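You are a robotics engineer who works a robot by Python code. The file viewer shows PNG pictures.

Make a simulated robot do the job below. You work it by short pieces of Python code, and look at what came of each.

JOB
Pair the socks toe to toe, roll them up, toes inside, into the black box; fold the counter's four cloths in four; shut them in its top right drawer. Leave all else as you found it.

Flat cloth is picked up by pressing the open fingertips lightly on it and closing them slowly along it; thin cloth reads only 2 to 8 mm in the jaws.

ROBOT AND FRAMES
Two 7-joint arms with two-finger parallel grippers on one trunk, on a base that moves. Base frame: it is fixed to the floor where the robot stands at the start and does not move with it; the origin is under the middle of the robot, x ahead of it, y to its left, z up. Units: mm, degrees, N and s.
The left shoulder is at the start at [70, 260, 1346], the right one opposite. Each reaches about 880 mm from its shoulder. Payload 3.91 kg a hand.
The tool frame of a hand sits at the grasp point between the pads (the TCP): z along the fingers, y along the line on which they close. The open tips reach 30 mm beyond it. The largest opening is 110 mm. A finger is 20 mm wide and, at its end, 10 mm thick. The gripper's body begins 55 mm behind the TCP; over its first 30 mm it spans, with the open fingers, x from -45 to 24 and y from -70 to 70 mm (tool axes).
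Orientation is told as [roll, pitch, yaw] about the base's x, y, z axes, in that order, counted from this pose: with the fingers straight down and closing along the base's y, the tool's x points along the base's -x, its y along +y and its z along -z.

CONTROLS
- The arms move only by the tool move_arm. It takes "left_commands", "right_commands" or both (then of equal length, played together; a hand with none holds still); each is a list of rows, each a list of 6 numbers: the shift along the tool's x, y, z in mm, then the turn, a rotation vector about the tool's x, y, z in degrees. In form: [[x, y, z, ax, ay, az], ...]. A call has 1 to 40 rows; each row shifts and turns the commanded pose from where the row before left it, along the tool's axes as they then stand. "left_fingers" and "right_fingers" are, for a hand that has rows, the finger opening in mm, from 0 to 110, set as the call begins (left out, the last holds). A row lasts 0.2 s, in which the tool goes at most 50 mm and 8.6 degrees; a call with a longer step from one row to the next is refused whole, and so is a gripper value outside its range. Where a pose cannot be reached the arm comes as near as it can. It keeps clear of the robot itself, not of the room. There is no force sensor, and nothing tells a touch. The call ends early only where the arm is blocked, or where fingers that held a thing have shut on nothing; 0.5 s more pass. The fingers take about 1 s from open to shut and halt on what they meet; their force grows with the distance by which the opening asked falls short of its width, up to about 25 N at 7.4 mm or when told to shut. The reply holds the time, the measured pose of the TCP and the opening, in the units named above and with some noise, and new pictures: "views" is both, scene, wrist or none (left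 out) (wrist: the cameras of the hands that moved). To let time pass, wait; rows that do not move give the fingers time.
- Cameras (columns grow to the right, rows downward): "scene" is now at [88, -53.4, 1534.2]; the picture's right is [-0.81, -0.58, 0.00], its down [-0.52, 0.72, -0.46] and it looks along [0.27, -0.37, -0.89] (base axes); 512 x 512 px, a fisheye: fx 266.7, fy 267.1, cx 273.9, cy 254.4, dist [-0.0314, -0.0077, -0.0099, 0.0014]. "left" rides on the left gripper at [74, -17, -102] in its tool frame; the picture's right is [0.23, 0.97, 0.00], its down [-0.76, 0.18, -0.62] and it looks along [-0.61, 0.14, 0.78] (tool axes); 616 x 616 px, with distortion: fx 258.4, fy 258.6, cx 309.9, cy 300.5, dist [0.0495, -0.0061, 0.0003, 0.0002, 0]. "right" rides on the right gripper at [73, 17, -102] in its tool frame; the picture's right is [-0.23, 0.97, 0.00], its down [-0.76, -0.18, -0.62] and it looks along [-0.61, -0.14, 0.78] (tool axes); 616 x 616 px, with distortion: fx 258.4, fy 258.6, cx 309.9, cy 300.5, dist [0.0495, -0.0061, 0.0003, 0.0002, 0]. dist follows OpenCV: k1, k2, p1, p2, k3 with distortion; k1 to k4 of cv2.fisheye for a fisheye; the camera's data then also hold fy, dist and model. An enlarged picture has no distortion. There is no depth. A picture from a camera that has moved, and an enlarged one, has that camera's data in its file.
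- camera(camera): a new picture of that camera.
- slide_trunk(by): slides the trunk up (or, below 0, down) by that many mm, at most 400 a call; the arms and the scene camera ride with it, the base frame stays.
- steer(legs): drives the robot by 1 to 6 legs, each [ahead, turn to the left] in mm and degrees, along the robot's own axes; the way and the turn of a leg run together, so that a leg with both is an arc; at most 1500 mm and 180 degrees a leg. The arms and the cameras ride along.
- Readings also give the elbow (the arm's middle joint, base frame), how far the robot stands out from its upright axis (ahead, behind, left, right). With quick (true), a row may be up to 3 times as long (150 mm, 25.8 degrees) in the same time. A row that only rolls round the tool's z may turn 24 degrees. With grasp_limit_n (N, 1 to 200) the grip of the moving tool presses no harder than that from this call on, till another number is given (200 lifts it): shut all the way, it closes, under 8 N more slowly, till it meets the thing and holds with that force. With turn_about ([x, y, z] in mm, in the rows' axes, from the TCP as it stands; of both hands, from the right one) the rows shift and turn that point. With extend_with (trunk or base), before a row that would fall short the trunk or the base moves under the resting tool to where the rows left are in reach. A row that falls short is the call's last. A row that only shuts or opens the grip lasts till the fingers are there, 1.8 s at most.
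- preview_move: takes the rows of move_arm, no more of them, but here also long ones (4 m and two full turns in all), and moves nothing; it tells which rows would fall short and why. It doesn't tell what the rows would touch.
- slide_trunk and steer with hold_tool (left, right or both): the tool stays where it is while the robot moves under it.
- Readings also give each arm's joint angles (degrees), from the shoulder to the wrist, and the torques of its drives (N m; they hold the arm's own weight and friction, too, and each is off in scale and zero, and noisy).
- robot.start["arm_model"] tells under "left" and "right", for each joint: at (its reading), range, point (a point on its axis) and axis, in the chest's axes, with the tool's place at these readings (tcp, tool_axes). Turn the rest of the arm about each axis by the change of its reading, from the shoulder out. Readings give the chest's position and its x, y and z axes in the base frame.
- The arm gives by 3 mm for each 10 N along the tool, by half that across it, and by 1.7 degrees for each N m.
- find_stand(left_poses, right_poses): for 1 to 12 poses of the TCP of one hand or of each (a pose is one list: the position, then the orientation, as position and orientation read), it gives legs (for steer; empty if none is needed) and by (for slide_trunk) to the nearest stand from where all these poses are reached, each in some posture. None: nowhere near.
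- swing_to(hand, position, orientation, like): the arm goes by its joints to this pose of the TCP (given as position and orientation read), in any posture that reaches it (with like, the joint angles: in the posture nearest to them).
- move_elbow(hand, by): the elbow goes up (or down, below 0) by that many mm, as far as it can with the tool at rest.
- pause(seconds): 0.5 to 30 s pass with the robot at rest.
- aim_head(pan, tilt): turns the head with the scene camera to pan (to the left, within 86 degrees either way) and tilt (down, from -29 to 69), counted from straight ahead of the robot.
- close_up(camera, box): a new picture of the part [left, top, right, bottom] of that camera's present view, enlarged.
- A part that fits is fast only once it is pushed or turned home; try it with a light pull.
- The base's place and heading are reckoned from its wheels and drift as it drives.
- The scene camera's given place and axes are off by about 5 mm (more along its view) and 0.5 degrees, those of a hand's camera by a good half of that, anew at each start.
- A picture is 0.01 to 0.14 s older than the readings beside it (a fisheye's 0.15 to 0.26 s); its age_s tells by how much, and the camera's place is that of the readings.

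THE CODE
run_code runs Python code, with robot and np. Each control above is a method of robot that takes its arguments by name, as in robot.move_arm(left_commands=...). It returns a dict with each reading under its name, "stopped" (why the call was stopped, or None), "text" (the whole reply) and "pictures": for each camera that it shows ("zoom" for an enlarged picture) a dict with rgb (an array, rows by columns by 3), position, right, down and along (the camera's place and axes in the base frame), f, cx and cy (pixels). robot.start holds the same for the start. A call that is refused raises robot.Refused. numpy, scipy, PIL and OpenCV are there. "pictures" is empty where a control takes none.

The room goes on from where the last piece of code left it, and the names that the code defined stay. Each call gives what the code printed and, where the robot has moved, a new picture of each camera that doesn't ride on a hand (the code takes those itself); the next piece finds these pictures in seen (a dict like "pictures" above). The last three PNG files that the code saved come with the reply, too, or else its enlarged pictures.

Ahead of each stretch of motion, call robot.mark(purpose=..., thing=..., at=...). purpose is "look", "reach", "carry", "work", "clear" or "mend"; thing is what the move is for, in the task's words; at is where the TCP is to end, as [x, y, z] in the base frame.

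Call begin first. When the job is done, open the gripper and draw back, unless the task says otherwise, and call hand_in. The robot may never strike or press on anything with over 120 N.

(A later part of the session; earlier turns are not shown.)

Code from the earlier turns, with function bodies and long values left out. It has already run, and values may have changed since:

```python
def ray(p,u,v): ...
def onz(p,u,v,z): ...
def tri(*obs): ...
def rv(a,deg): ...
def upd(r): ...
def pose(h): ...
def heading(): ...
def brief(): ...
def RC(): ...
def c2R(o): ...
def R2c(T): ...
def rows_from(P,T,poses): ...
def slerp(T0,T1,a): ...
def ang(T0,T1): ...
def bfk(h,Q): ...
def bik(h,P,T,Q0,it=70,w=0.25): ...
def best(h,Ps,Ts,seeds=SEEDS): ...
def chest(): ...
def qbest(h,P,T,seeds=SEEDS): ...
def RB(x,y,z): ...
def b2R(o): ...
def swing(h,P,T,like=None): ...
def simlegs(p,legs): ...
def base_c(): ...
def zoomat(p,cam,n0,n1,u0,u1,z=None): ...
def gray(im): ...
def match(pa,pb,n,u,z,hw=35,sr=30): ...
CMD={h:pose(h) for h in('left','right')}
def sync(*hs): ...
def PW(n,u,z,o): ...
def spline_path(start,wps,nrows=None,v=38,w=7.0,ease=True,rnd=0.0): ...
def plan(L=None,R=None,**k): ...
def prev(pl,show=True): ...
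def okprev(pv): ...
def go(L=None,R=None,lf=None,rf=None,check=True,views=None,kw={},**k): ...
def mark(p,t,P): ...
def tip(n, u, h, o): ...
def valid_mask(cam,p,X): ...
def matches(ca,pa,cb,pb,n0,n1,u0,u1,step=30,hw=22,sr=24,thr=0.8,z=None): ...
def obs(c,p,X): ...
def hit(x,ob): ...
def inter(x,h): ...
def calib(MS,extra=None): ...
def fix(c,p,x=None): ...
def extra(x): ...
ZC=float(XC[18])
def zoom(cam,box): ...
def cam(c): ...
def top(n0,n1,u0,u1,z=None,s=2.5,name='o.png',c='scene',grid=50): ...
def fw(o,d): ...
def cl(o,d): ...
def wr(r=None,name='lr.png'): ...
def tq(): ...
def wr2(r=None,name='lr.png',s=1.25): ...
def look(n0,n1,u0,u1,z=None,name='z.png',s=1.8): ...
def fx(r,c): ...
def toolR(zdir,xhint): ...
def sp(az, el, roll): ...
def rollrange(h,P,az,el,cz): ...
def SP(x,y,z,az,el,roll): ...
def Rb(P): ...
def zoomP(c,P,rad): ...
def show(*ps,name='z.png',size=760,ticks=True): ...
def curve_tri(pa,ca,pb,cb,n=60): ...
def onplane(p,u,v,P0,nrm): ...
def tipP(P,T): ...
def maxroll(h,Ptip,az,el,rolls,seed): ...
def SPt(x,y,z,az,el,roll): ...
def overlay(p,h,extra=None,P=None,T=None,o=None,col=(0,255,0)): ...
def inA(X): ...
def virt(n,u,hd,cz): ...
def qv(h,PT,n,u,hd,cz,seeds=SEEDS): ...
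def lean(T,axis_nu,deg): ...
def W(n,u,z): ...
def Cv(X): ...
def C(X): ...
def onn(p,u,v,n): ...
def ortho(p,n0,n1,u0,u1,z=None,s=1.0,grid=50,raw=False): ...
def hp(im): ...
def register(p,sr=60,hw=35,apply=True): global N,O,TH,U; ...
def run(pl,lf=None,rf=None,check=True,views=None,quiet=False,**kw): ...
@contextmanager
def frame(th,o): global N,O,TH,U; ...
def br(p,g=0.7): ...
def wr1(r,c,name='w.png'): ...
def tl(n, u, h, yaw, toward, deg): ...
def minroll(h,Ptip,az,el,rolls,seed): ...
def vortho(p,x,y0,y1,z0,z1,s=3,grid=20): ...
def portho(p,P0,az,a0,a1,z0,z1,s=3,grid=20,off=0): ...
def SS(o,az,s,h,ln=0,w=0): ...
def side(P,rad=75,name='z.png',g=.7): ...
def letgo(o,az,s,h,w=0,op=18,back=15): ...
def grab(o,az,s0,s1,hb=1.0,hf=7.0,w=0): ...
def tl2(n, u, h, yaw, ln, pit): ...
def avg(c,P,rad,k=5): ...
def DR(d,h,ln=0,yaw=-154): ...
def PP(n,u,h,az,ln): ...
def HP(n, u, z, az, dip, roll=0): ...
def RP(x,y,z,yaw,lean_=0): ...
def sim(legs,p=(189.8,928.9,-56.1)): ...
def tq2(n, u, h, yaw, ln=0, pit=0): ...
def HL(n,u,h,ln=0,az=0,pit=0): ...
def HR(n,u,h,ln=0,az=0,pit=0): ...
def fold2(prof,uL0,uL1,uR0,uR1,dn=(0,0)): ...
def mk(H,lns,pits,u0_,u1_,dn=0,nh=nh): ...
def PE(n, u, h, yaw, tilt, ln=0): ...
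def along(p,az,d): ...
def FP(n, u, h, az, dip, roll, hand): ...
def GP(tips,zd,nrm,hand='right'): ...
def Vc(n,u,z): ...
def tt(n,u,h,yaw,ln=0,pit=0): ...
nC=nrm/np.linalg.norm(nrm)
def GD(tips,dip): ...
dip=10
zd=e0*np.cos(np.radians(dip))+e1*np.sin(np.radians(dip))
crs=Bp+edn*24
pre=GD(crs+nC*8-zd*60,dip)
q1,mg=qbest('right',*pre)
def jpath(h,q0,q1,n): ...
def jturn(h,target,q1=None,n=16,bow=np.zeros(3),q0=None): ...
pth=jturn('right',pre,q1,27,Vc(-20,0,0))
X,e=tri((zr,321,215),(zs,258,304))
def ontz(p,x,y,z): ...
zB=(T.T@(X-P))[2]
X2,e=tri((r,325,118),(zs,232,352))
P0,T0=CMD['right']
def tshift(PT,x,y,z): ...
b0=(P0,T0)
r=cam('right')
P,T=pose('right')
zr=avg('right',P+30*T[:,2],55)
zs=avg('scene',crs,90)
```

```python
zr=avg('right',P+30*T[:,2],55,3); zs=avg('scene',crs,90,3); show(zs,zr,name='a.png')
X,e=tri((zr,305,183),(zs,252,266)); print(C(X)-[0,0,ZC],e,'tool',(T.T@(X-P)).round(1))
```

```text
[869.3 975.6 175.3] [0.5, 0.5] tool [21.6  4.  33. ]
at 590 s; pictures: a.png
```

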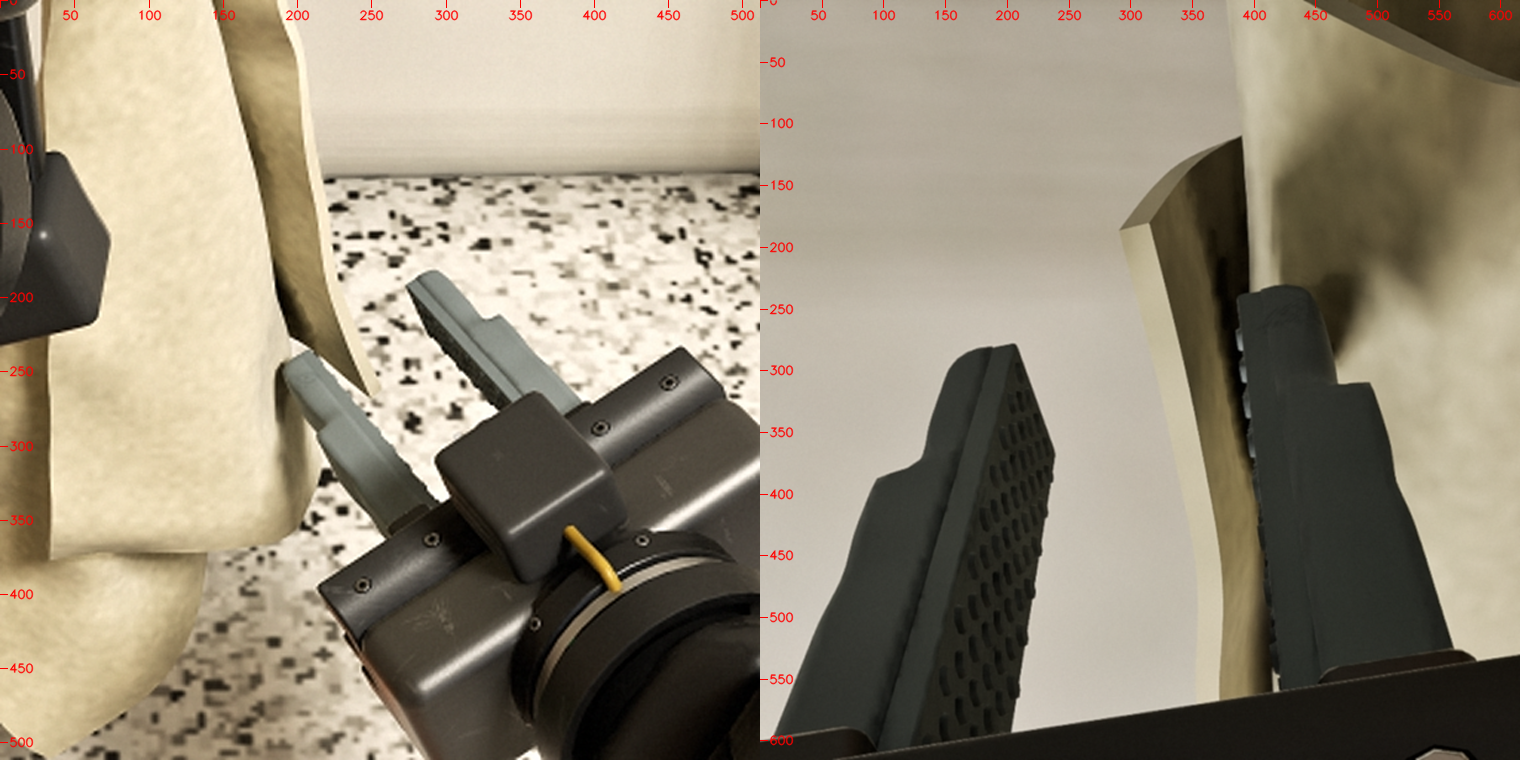

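```python
for x,y in [(316,183),(343,280),(362,380),(375,480)]: print(ontz(zr,x,y,34))
b1=CMD['right']
go(R=[tshift(b1,0,-4,10),tshift(b1,0,-13,22)],v=8)
P,T=pose('right'); zr=avg('right',P+30*T[:,2],55,2); zr=avg('right',P+30*T[:,2],55,3); zs=avg('scene',P+30*T[:,2],90,3); show(zs,zr,name='a.png')
```

```text
[20.9  6.2 34. ]
[ 2.   6.8 34. ]
[-20.6   5.7  34. ]
[-47.4   3.1  34. ]
  right tips [894.  977.1 198.6] err [-0.4  0.5  2.4] 0.4 open 30.4 q [ 49  23 -94  78  35 -25  40]
at 597 s; pictures: scene, a.png
```

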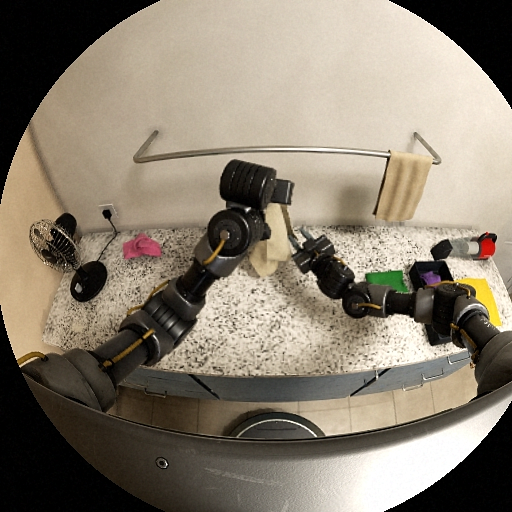

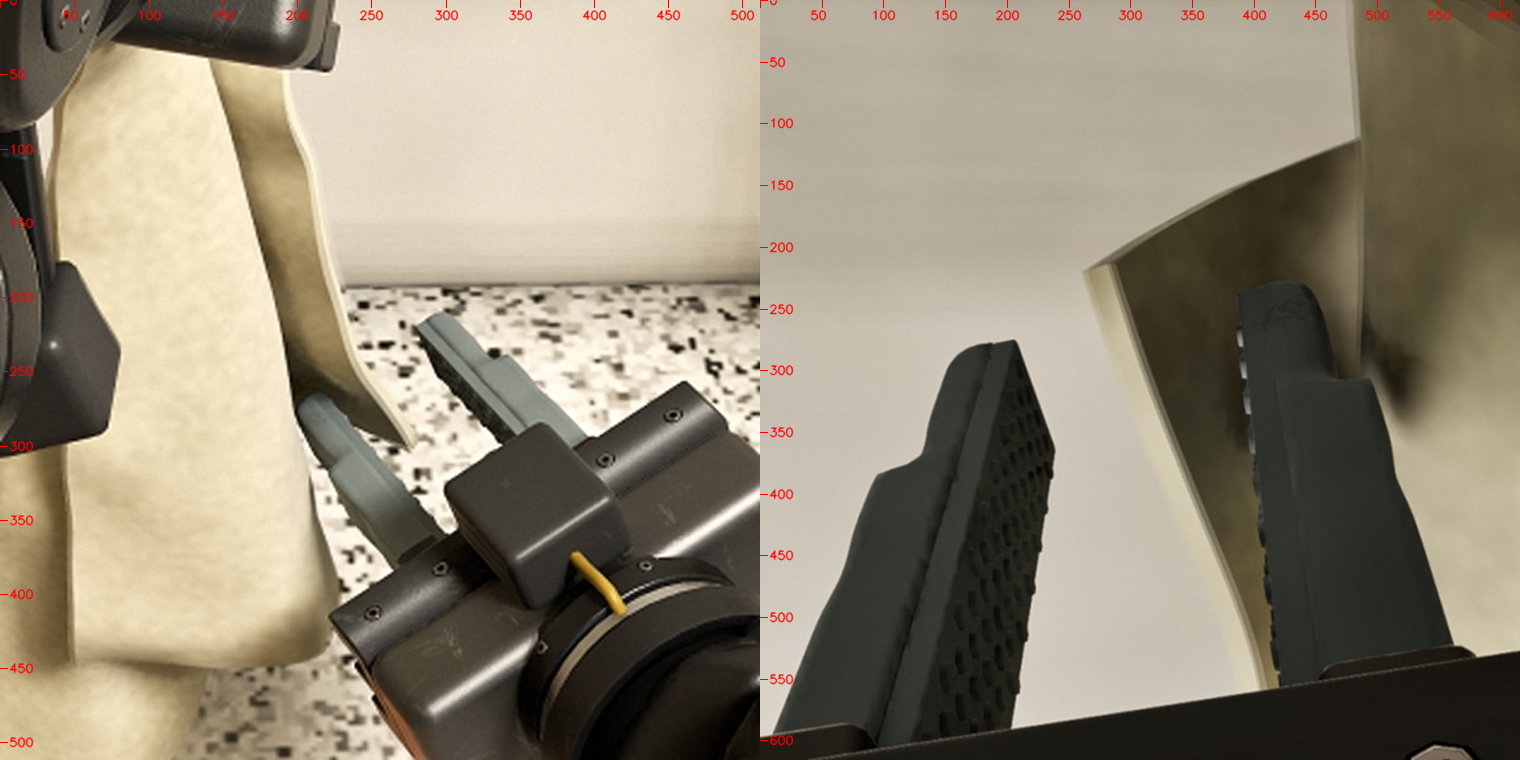

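```python
zr=avg('right',P+30*T[:,2],55,3); zs=avg('scene',P+30*T[:,2],90,3); show(zs,zr,name='a.png')
X,e=tri((zr,276,217),(zs,279,300)); print(C(X)-[0,0,ZC],e,'tool',(T.T@(X-P)).round(1))
```

```text
[887.5 966.1 180.3] [0.6, 0.6] tool [21.  -0.6 22.8]
at 597 s; pictures: a.png
```

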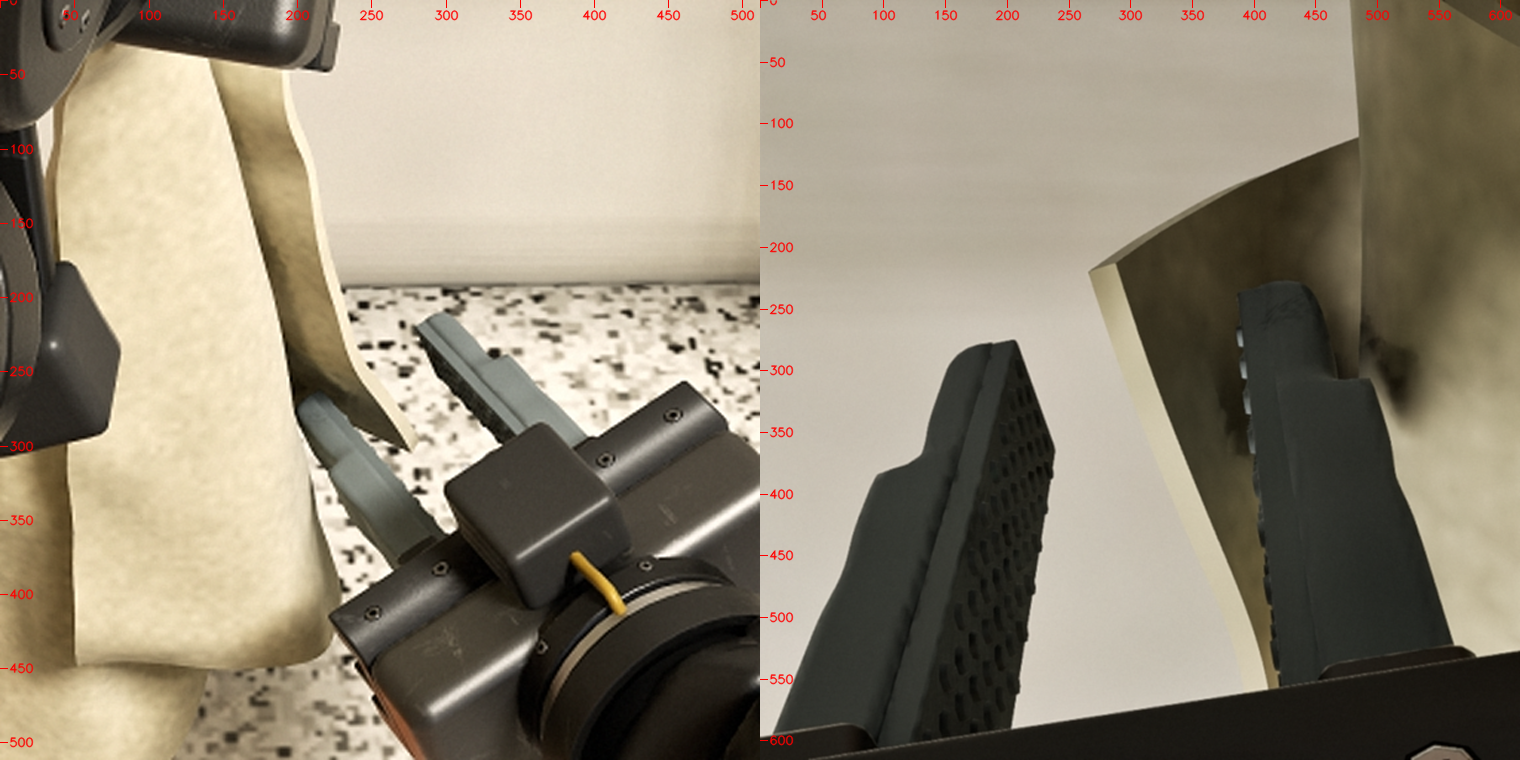

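```python
def tturn(PT,pt,axis,deg):
    P,T=PT; c=P+T@np.array(pt,float); R=rv(T@np.array(axis,float),deg); return (c+R@(P-c),R@T)
b2=tturn(CMD['right'],[0,15,30],[1,0,0],-30); print(Cv(b2[1][:,2]),CMD['right'][1].T@b2[1][:,2])
b2=tshift(b2,0,0,4)
go(R=b2,w=6.5)
P,T=pose('right'); robot.pause(seconds=0.5); zr=avg('right',P+30*T[:,2],55,3); zs=avg('scene',P+30*T[:,2],90,3); show(zs,zr,name='a.png')
```

```text
[ 0.6  0.8 -0.3] [0.  0.5 0.9]
  right tips [901.7 984.5 194.3] err [-0.8  0.3  1.3] 0.3 open 30.4 q [ 61  26 -97  67   7   9  57]
at 599 s; pictures: scene, a.png
```

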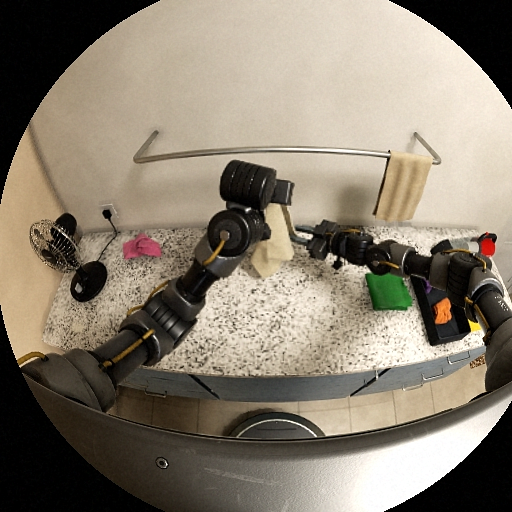

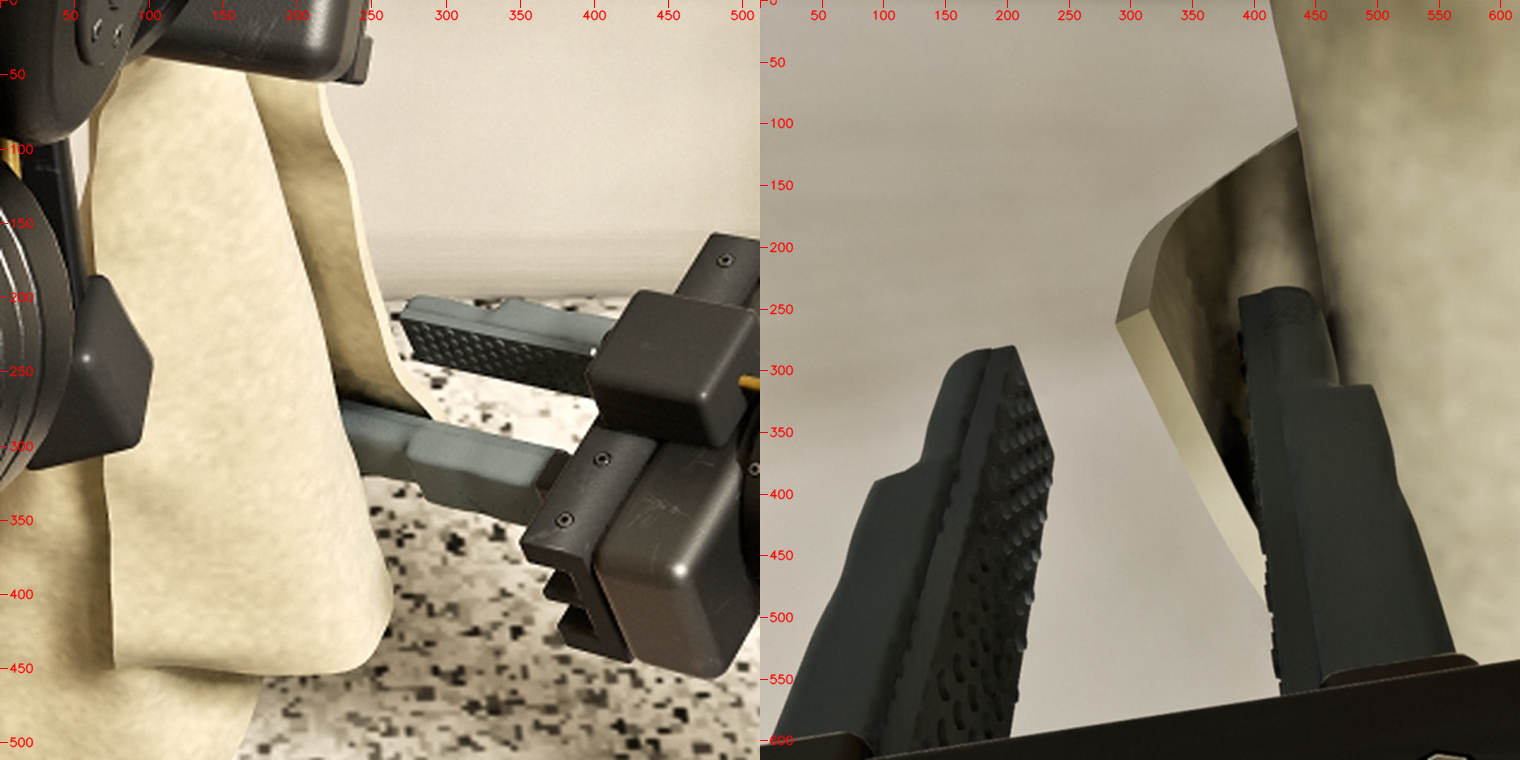

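```python
go(R=tshift(CMD['right'],0,9,1),nrows=4,rf=0,kw=dict(grasp_limit_n=20))
P,T=pose('right'); zr=avg('right',P+30*T[:,2],55,3); zs=avg('scene',P+30*T[:,2],90,3); show(zs,zr,name='a.png'); brief()
```

```text
right tips [895.  989.8 192.9] err [-0.8  0.1  1.9] 0.2 open 3.2 q [ 60  26 -97  69   8   8  57]
t 600.4 stop None base [ 194.2 1039.7] -0.1 chest z 1423.5 out [710.0, 280.0, 320.0, 480.0]
left nuz [ 822.6 1046.  1248.8] rpy [ -0.2 -50.2 -14.9] open 10.4 q [ 42.8  -3.1 -41.5 104.4  24.1 -94.7   7.5] elb [ 539.7 1258.1 1163. ]
right nuz [ 878.   966.8 1042.7] rpy [-33.6 -68.8  89.1] open 3.2 q [ 60.   26.4 -96.9  68.9   7.9   7.8  56.7] elb [ 564.5  637.8 1244. ]
at 601 s; pictures: scene, a.png
```

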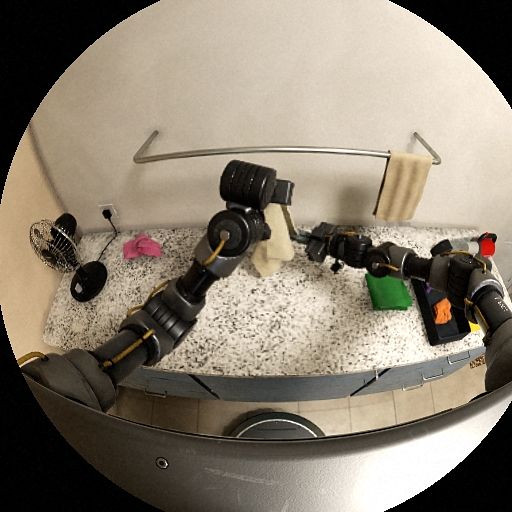

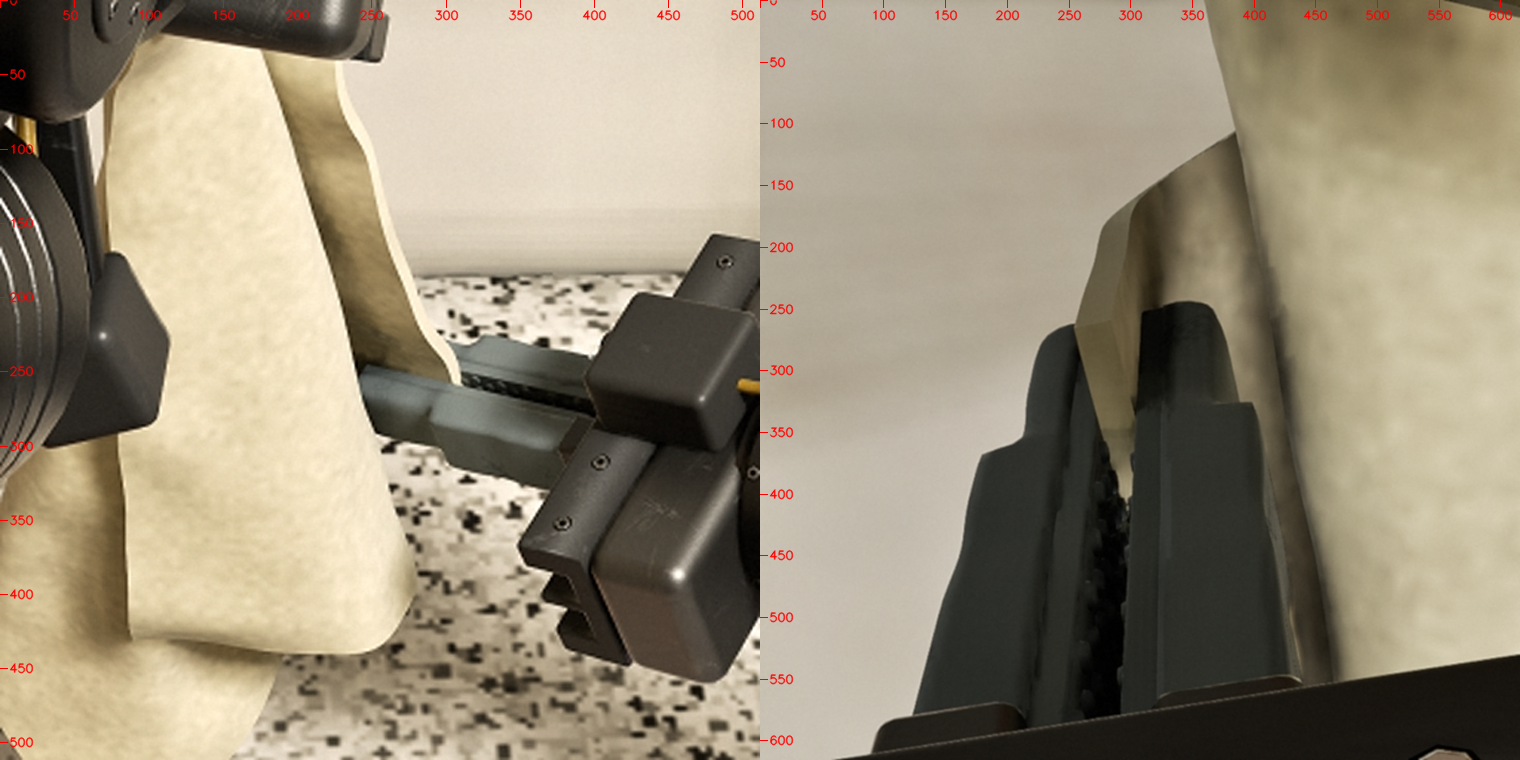

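```python
def tips(PT): return PT[0]+30*PT[1][:,2]
def two(Lt,Rt,n,dmid=None,bow=np.zeros(3)):
    L0,R0=CMD['left'],CMD['right']; m0=(tips(L0)+tips(R0))/2; m1=(tips(Lt)+tips(Rt))/2; d0=tips(L0)-tips(R0); d1=tips(Lt)-tips(Rt)
    l0,l1=np.linalg.norm(d0),np.linalg.norm(d1); k=np.linspace(0,1,n+1)[1:]; k=k-0.25*np.sin(2*np.pi*k)/(2*np.pi); Lp=[];Rp=[]
    for a in k:
        d=d0/l0*(1-a)+d1/l1*a; d/=np.linalg.norm(d); l=l0*(1-a)+l1*a-(dmid or 0)*np.sin(np.pi*a); m=m0*(1-a)+m1*a+bow*np.sin(np.pi*a)
        Lp.append(tipP(m+d*l/2,slerp(L0[1],Lt[1],a))); Rp.append(tipP(m-d*l/2,slerp(R0[1],Rt[1],a)))
    return {'left':Lp,'right':Rp}
print(np.linalg.norm(tips(CMD['left'])-tips(CMD['right'])))
for lnL,pL,lnR,pR in [(25,15,20,20),(30,20,10,25),(20,25,20,30),(35,10,30,15)]:
    Lt=HL(800,1122,295,lnL,0,pL); Rt=HR(800,922,295,lnR,0,pR)
    pl=two(Lt,Rt,16,10); print(lnL,pL,lnR,pR,ang(CMD['left'][1],Lt[1]),ang(CMD['right'][1],Rt[1])); pv=prev(pl)
```

```text
209.57067823492574
25 15 20 20 71.90697041132518 50.65451251561324
16 rows: every row is in reach
30 20 10 25 67.68308579339264 49.73792636165315
16 rows: every row is in reach
20 25 20 30 68.38932360620082 41.20118000325957
16 rows: every row is in reach
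35 10 30 15 73.25467080830396 53.884676905539536
16 rows: every row is in reach
at 601 s; pictures: scene
```

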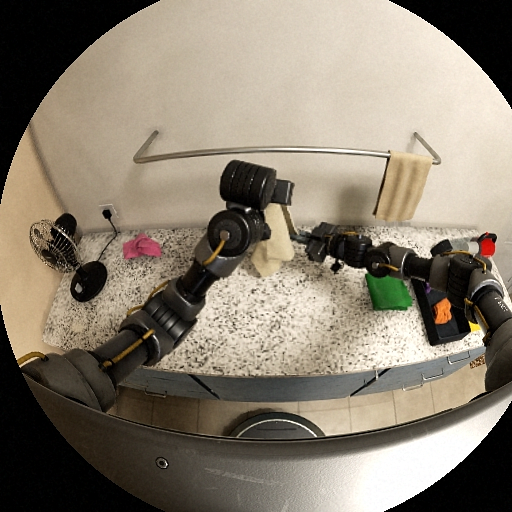

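```python
def cat(*pls): return {h:sum([p[h] for p in pls],[]) for h in pls[0]}
def prevlong(pl):
    # thin out to <=40 rows
    n=len(pl['left']); idx=np.unique(np.linspace(0,n-1,min(n,40)).round().astype(int))
    return prev({h:[p[i] for i in idx] for h,p in pl.items()})
for n0,lnL,pL,lnR,pR in [(650,25,15,15,20),(650,30,20,10,25),(680,20,20,15,25),(680,30,15,20,20)]:
    Lt=HL(n0,1122,295,lnL,0,pL); Rt=HR(n0,922,295,lnR,0,pR)
    pl=two(Lt,Rt,14,10)
    seq=[(n0+60,220,20),(n0+130,150,15),(n0+190,95,15),(n0+130,100,25),(n0+70,50,40),(n0+40,12,46)]
    p2={'left':[HL(n,1125,h,l+5,0,12) for n,h,l in seq],'right':[HR(n,919,h,l,0,12) for n,h,l in seq]}
    print(n0,lnL,pL,lnR,pR); prevlong(cat(pl,p2))
```

```text
650 25 15 15 20
20 rows: left hand would fall short: row 4, 5, 6, 7, 8, 9, 10, 11, 12, 13, 14, 15, 16, 17, 18, 19, 20 (row 4: the arm would meet the robot's body; short by 10.0 mm and 3.0 degrees; another posture of the arm reaches the last pose; with extend_with the robot looks for a place from which the rows are in reach)
650 30 20 10 25
20 rows: left hand would fall short: row 5, 6, 7, 8, 9, 10, 11, 12, 13, 14, 15, 16, 17, 18, 19, 20 (row 5: the arm would meet the robot's body; short by 18.0 mm and 5.0 degrees; another posture of the arm reaches the last pose; with extend_with the robot looks for a place from which the rows are in reach)
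680 20 20 15 25
20 rows: left hand would fall short: row 4, 5, 6, 7, 8, 9, 10, 11, 12, 13, 14, 15, 16, 17, 18, 19, 20 (row 4: the arm would meet the robot's body; short by 5.0 mm and 2.0 degrees; another posture of the arm reaches the last pose; with extend_with the robot looks for a place from which the rows are in reach)
680 30 15 20 20
20 rows: left hand would fall short: row 5, 6, 7, 8, 9, 10, 11, 12, 13, 14, 15, 16, 17, 18, 19, 20 (row 5: the arm would meet the robot's body; short by 17.0 mm and 6.0 degrees; another posture of the arm reaches the last pose; with extend_with the robot looks for a place from which the rows are in reach)
at 601 s; pictures: scene
```

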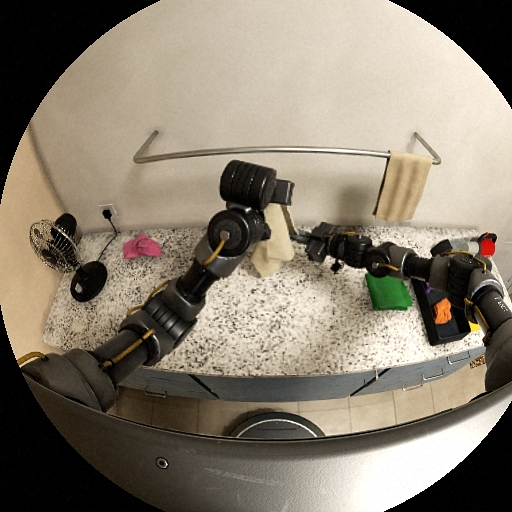

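```python
def prevlong(pl):
    n=len(pl['left']); idx=np.unique(np.linspace(0,n-1,min(n,40)).round().astype(int))
    pv=prev({h:[p[i] for i in idx] for h,p in pl.items()},False); print(okprev(pv),pv['text'][:230] if not okprev(pv) else ''); return okprev(pv)
for n0,lnL,pL,lnR,pR,bow in [(680,30,15,20,20,60),(700,30,15,20,20,40),(720,30,15,20,20,30),(700,40,15,20,20,40),(720,20,25,20,20,40),(740,25,15,20,20,20)]:
    Lt=HL(n0,1122,295,lnL,0,pL); Rt=HR(n0,922,295,lnR,0,pR)
    pl=two(Lt,Rt,14,10,Vc(bow,0,0))
    seq=[(n0+60,220,22),(n0+130,150,22),(n0+180,100,22),(n0+130,100,28),(n0+70,50,40),(n0+40,12,46)]
    p2={'left':[HL(n,1125,h,max(l,lnL),0,12) for n,h,l in seq],'right':[HR(n,919,h,l,0,12) for n,h,l in seq]}
    print(n0,lnL,pL,lnR,pR); prevlong(cat(pl,p2))
```

```text
680 30 15 20 20
True 
700 30 15 20 20
True 
720 30 15 20 20
True 
700 40 15 20 20
True 
720 20 25 20 20
False left hand would fall short: row 12, 13, 14, 16 (row 12: the arm would meet the robot's body; short by 14.0 mm and 4.0 degrees; another posture of the arm reaches the last pose; with extend_with the robot looks for a place from whi
740 25 15 20 20
False left hand would fall short: row 14 (row 14: joint 6 at its end (1 is at the shoulder); short by 7.0 mm and 3.0 degrees; another posture of the arm reaches the last pose; with extend_with the robot looks for a place from which the
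at 601 s; pictures: scene
```

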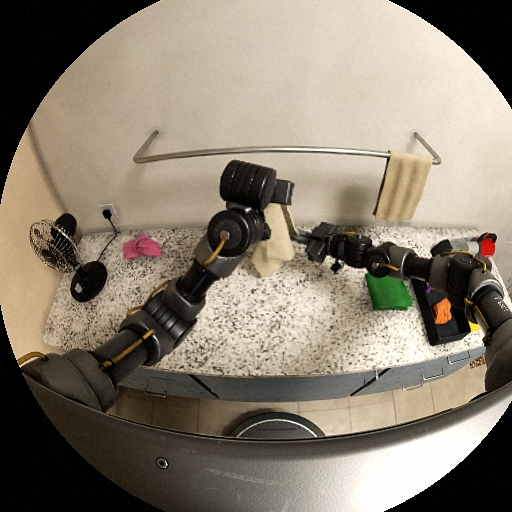

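```python
Lt=HL(690,1122,295,32,0,15); Rt=HR(690,922,295,20,0,20)
pl=two(Lt,Rt,16,10,Vc(55,0,0))
mark('work','cream cloth, spread it',Rt)
run(pl)
robot.pause(seconds=1)
zs=avg('scene',W(700,1020,ZC+190),230,3); l=cam('left'); r=cam('right'); show(zs,name='a.png',size=900); show(l,r,name='b.png')
```

```text
left tips [ 689.6 1122.9  297.8] err [-0.4  0.9  0.2] 0.3 open 10.4 q [  17   -6  -22  131    0 -113  -62]
  right tips [689.1 923.7 300.4] err [-1.1  1.5  1.9] 0.6 open 3.2 q [ 101   32 -111  126  -53  -22   92]
at 609 s; pictures: scene, a.png, b.png
```

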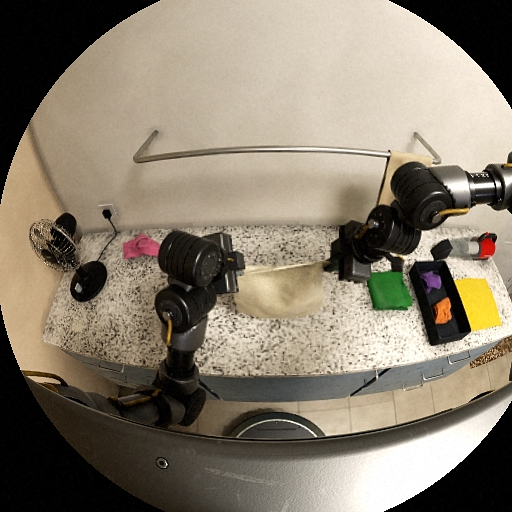

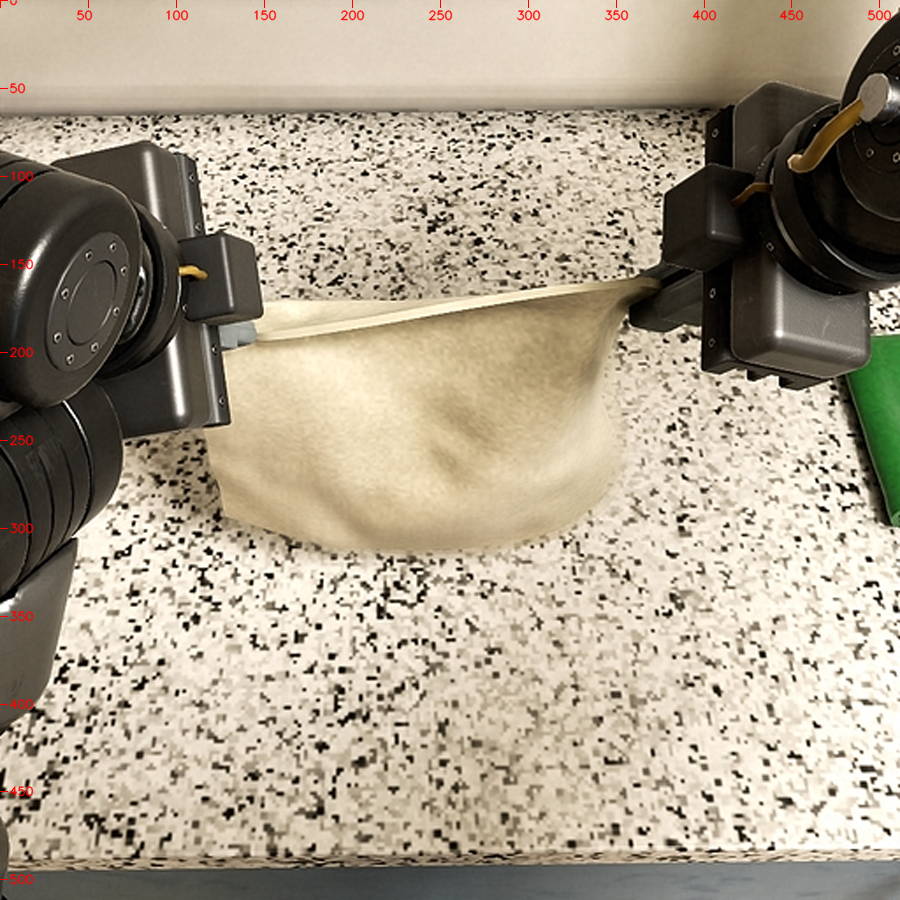

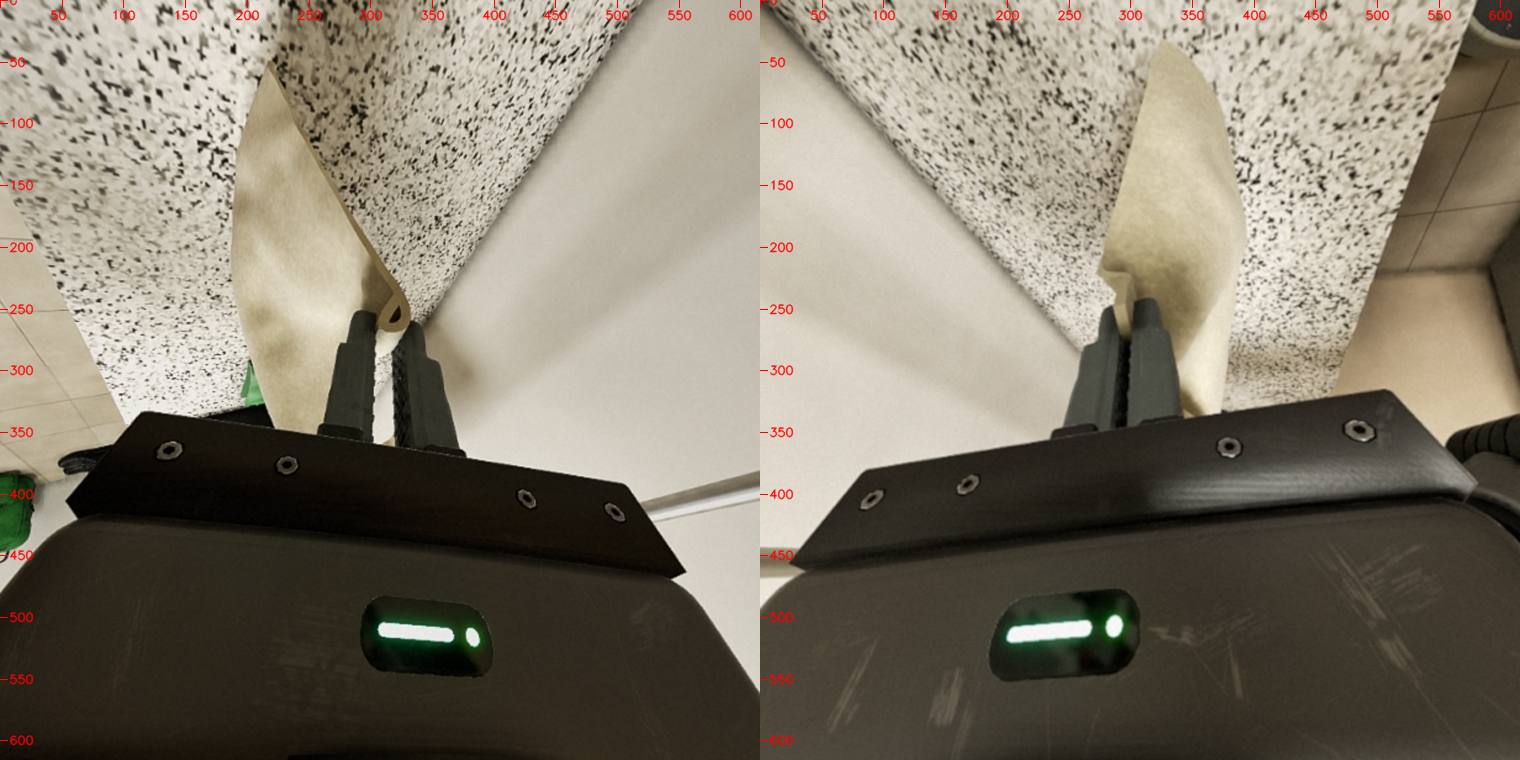

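```python
D_,e=tri((l,217,50),(zs,127,293)); print('D',C(D_)-[0,0,ZC],e)
for s_ in [(352,255),(348,270),(340,285),(352,240)]:
    C_,e=tri((r,325,33),(zs,*s_)); print('C',s_,C(C_)-[0,0,ZC],e)
zl=zoom('left',[150,20,350,220]); zr=zoom('right',[250,0,450,200]); show(zl,zr,name='b.png')
zs2=avg('scene',W(660,1020,ZC+60),160,5); show(zs2,name='a.png',size=900)
```

```text
D [ 696.4 1152.    86.3] [0.3, 0.3]
C (352, 255) [725.3 898.4  89.9] [11.7, 11.7]
C (348, 270) [728.4 902.1  61.7] [5.4, 5.4]
C (340, 285) [734.7 908.7  24.8] [0.2, 0.2]
C (352, 240) [724.7 897.3 111.5] [18.7, 18.7]
at 609 s; pictures: b.png, a.png
```

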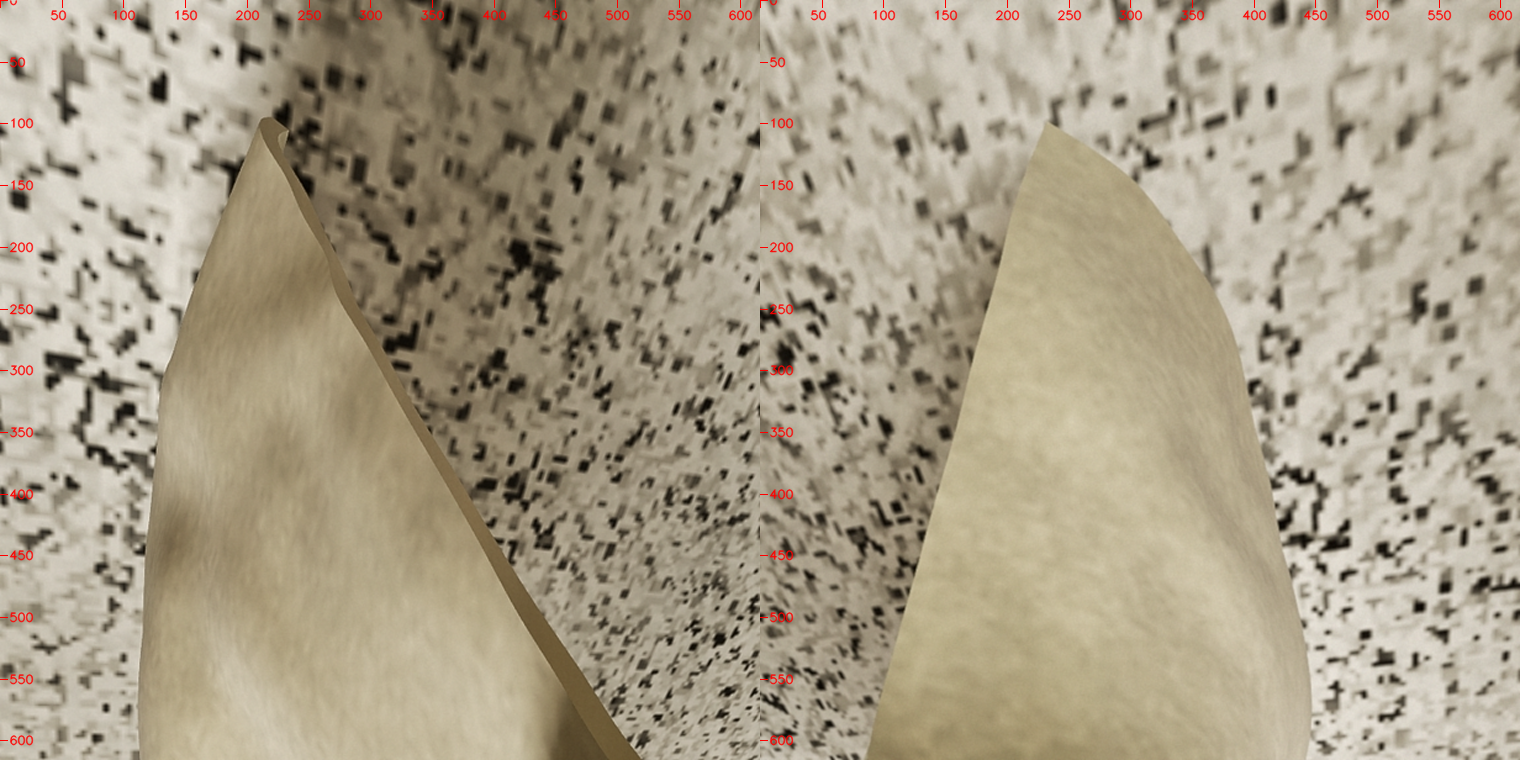

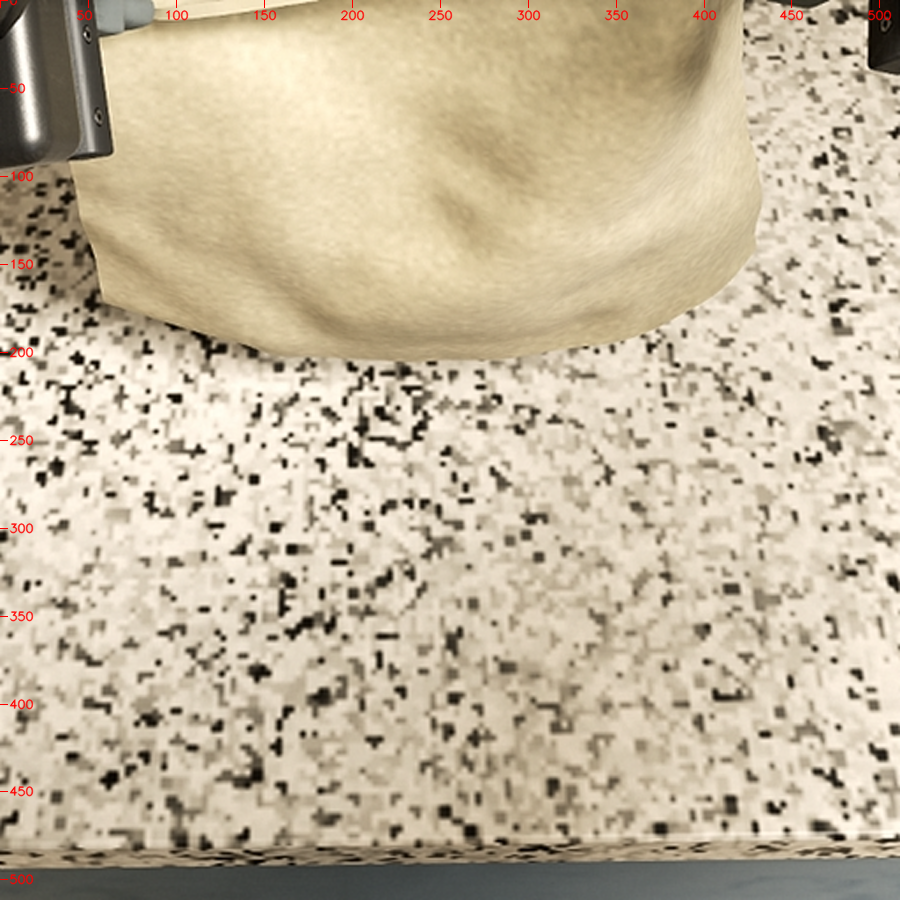

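```python
seq=[(694,246,0),(740,222,.2),(800,180,.5),(850,135,.8),(885,100,1)]
Lp=[HL(n-6*t,1124,h-26,32-4*t,0,15-3*t) for n,h,t in seq]; Rp=[HR(n+4*t,922,h,20+4*t,0,20-6*t) for n,h,t in seq]
mark('work','cream cloth, lay it',Rp[-1])
def lock(Lw,Rw,n):
    # both hands pass their waypoints together
    Lw=[CMD['left']]+Lw; Rw=[CMD['right']]+Rw
    c=np.r_[0,np.cumsum([max(np.linalg.norm(Lw[i+1][0]-Lw[i][0]),np.linalg.norm(Rw[i+1][0]-Rw[i][0]),5*ang(Lw[i][1],Lw[i+1][1]),5*ang(Rw[i][1],Rw[i+1][1]),1e-3) for i in range(len(Lw)-1)])]
    k=np.linspace(0,1,n+1)[1:]; k=(k-0.25*np.sin(2*np.pi*k)/(2*np.pi))*c[-1]; out={'left':[],'right':[]}
    for s in k:
        i=max(0,min(np.searchsorted(c,s-1e-9)-1,len(c)-2)); f=(s-c[i])/(c[i+1]-c[i])
        for h,Wp in (('left',Lw),('right',Rw)): out[h].append((Wp[i][0]*(1-f)+Wp[i+1][0]*f,slerp(Wp[i][1],Wp[i+1][1],f)))
    return out
run(lock(Lp,Rp,16))
zs=avg('scene',W(800,1020,ZC+30),200,4); l=cam('left'); r=cam('right'); show(zs,name='a.png',size=900); show(l,r,name='b.png')
```

```text
left tips [ 879.4 1123.7   77.2] err [ 0.4 -0.2  1.1] 0.3 open 10.4 q [ 29  -8  -9  65  -5 -65 -69]
  right tips [889.1 922.6 104.8] err [0.1 0.5 2.3] 0.4 open 3.2 q [  78   14 -117   62  -32   -8   54]
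at 613 s; pictures: scene, a.png, b.png
```

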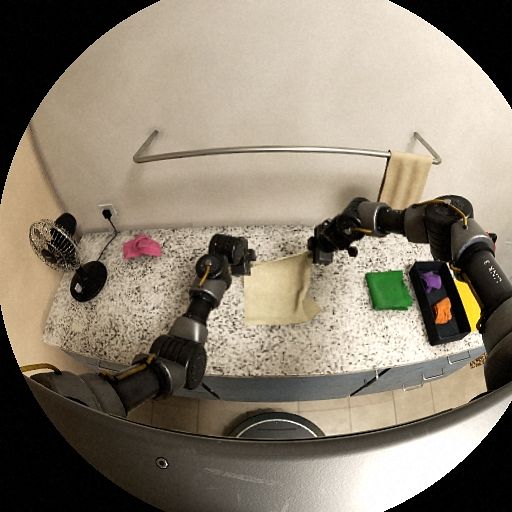

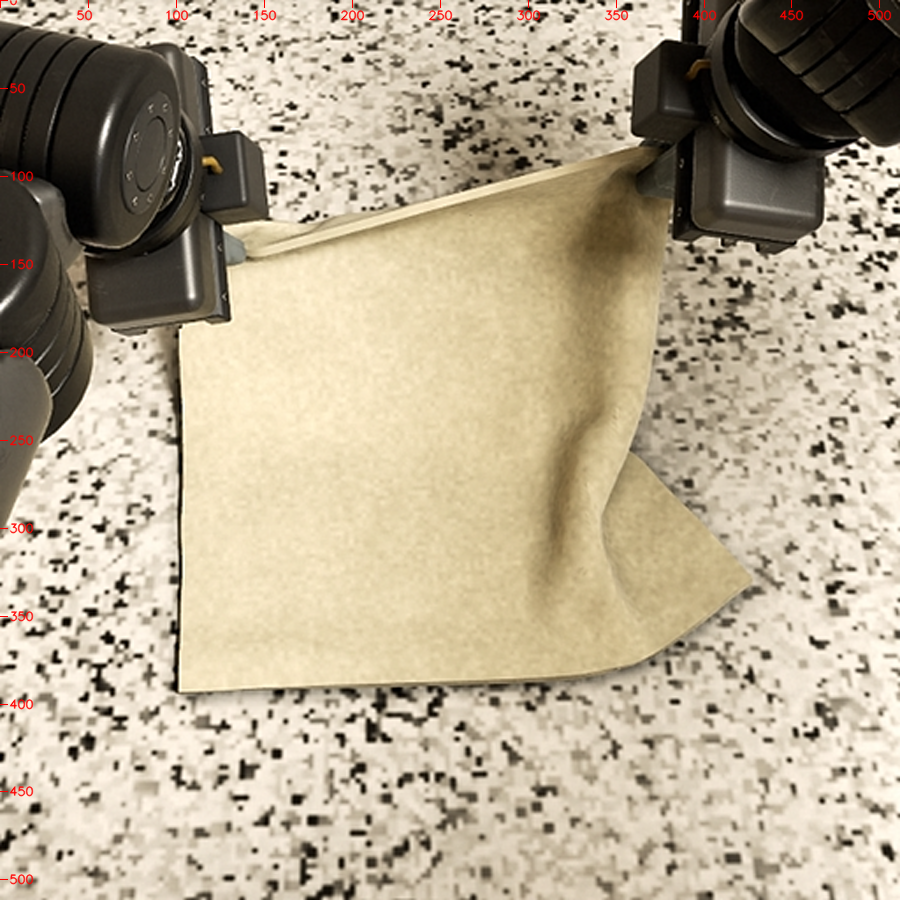

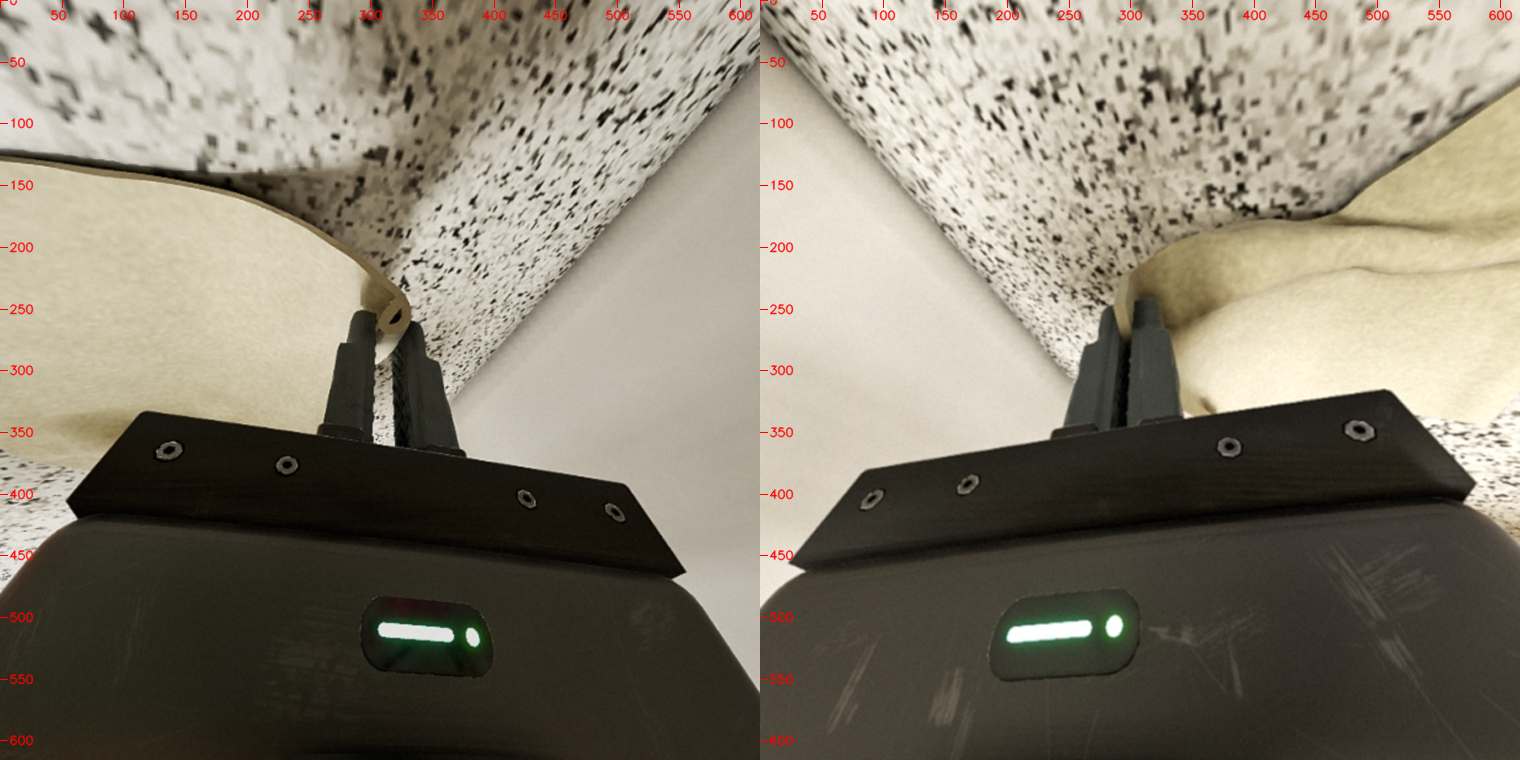

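```python
for nm,x,y in [('D',102,392),('C',428,330),('kink',362,378),('pleat',358,257),('in',343,297),('mid',230,388)]: print(nm,C(onz(zs,x,y,ZC+4)))
top(620,960,850,1200,z=ZC+4,s=2.5)
```

```text
D [ 687.4 1139.5  844.7]
C [735.4 884.4 844.7]
kink [695.8 940.4 844.7]
pleat [803.  933.6 844.7]
in [765.8 949.2 844.7]
mid [ 689.2 1041.9  844.7]
at 613 s; pictures: o.png
```

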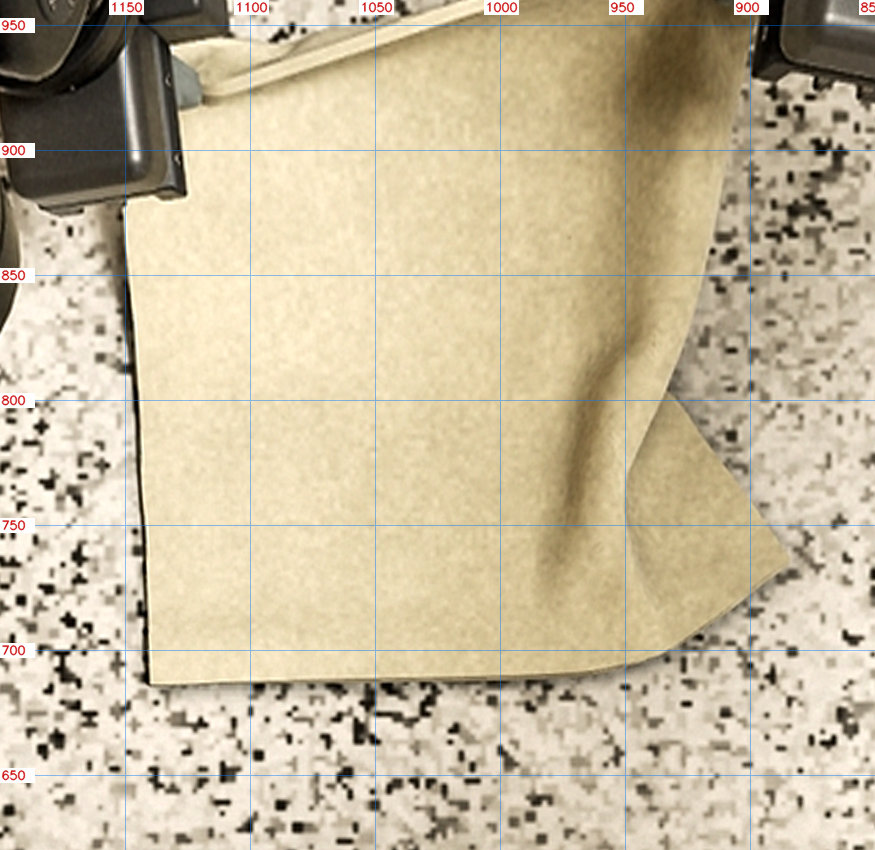

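```python
zs=avg('scene',W(885,1020,ZC+90),135,5); show(zs,name='a.png',size=1000)
zl=avg('left',tips(pose('left')),50,3); zr=avg('right',tips(pose('right')),50,3); show(zl,zr,name='b.png')
```

```text
at 613 s; pictures: a.png, b.png
```

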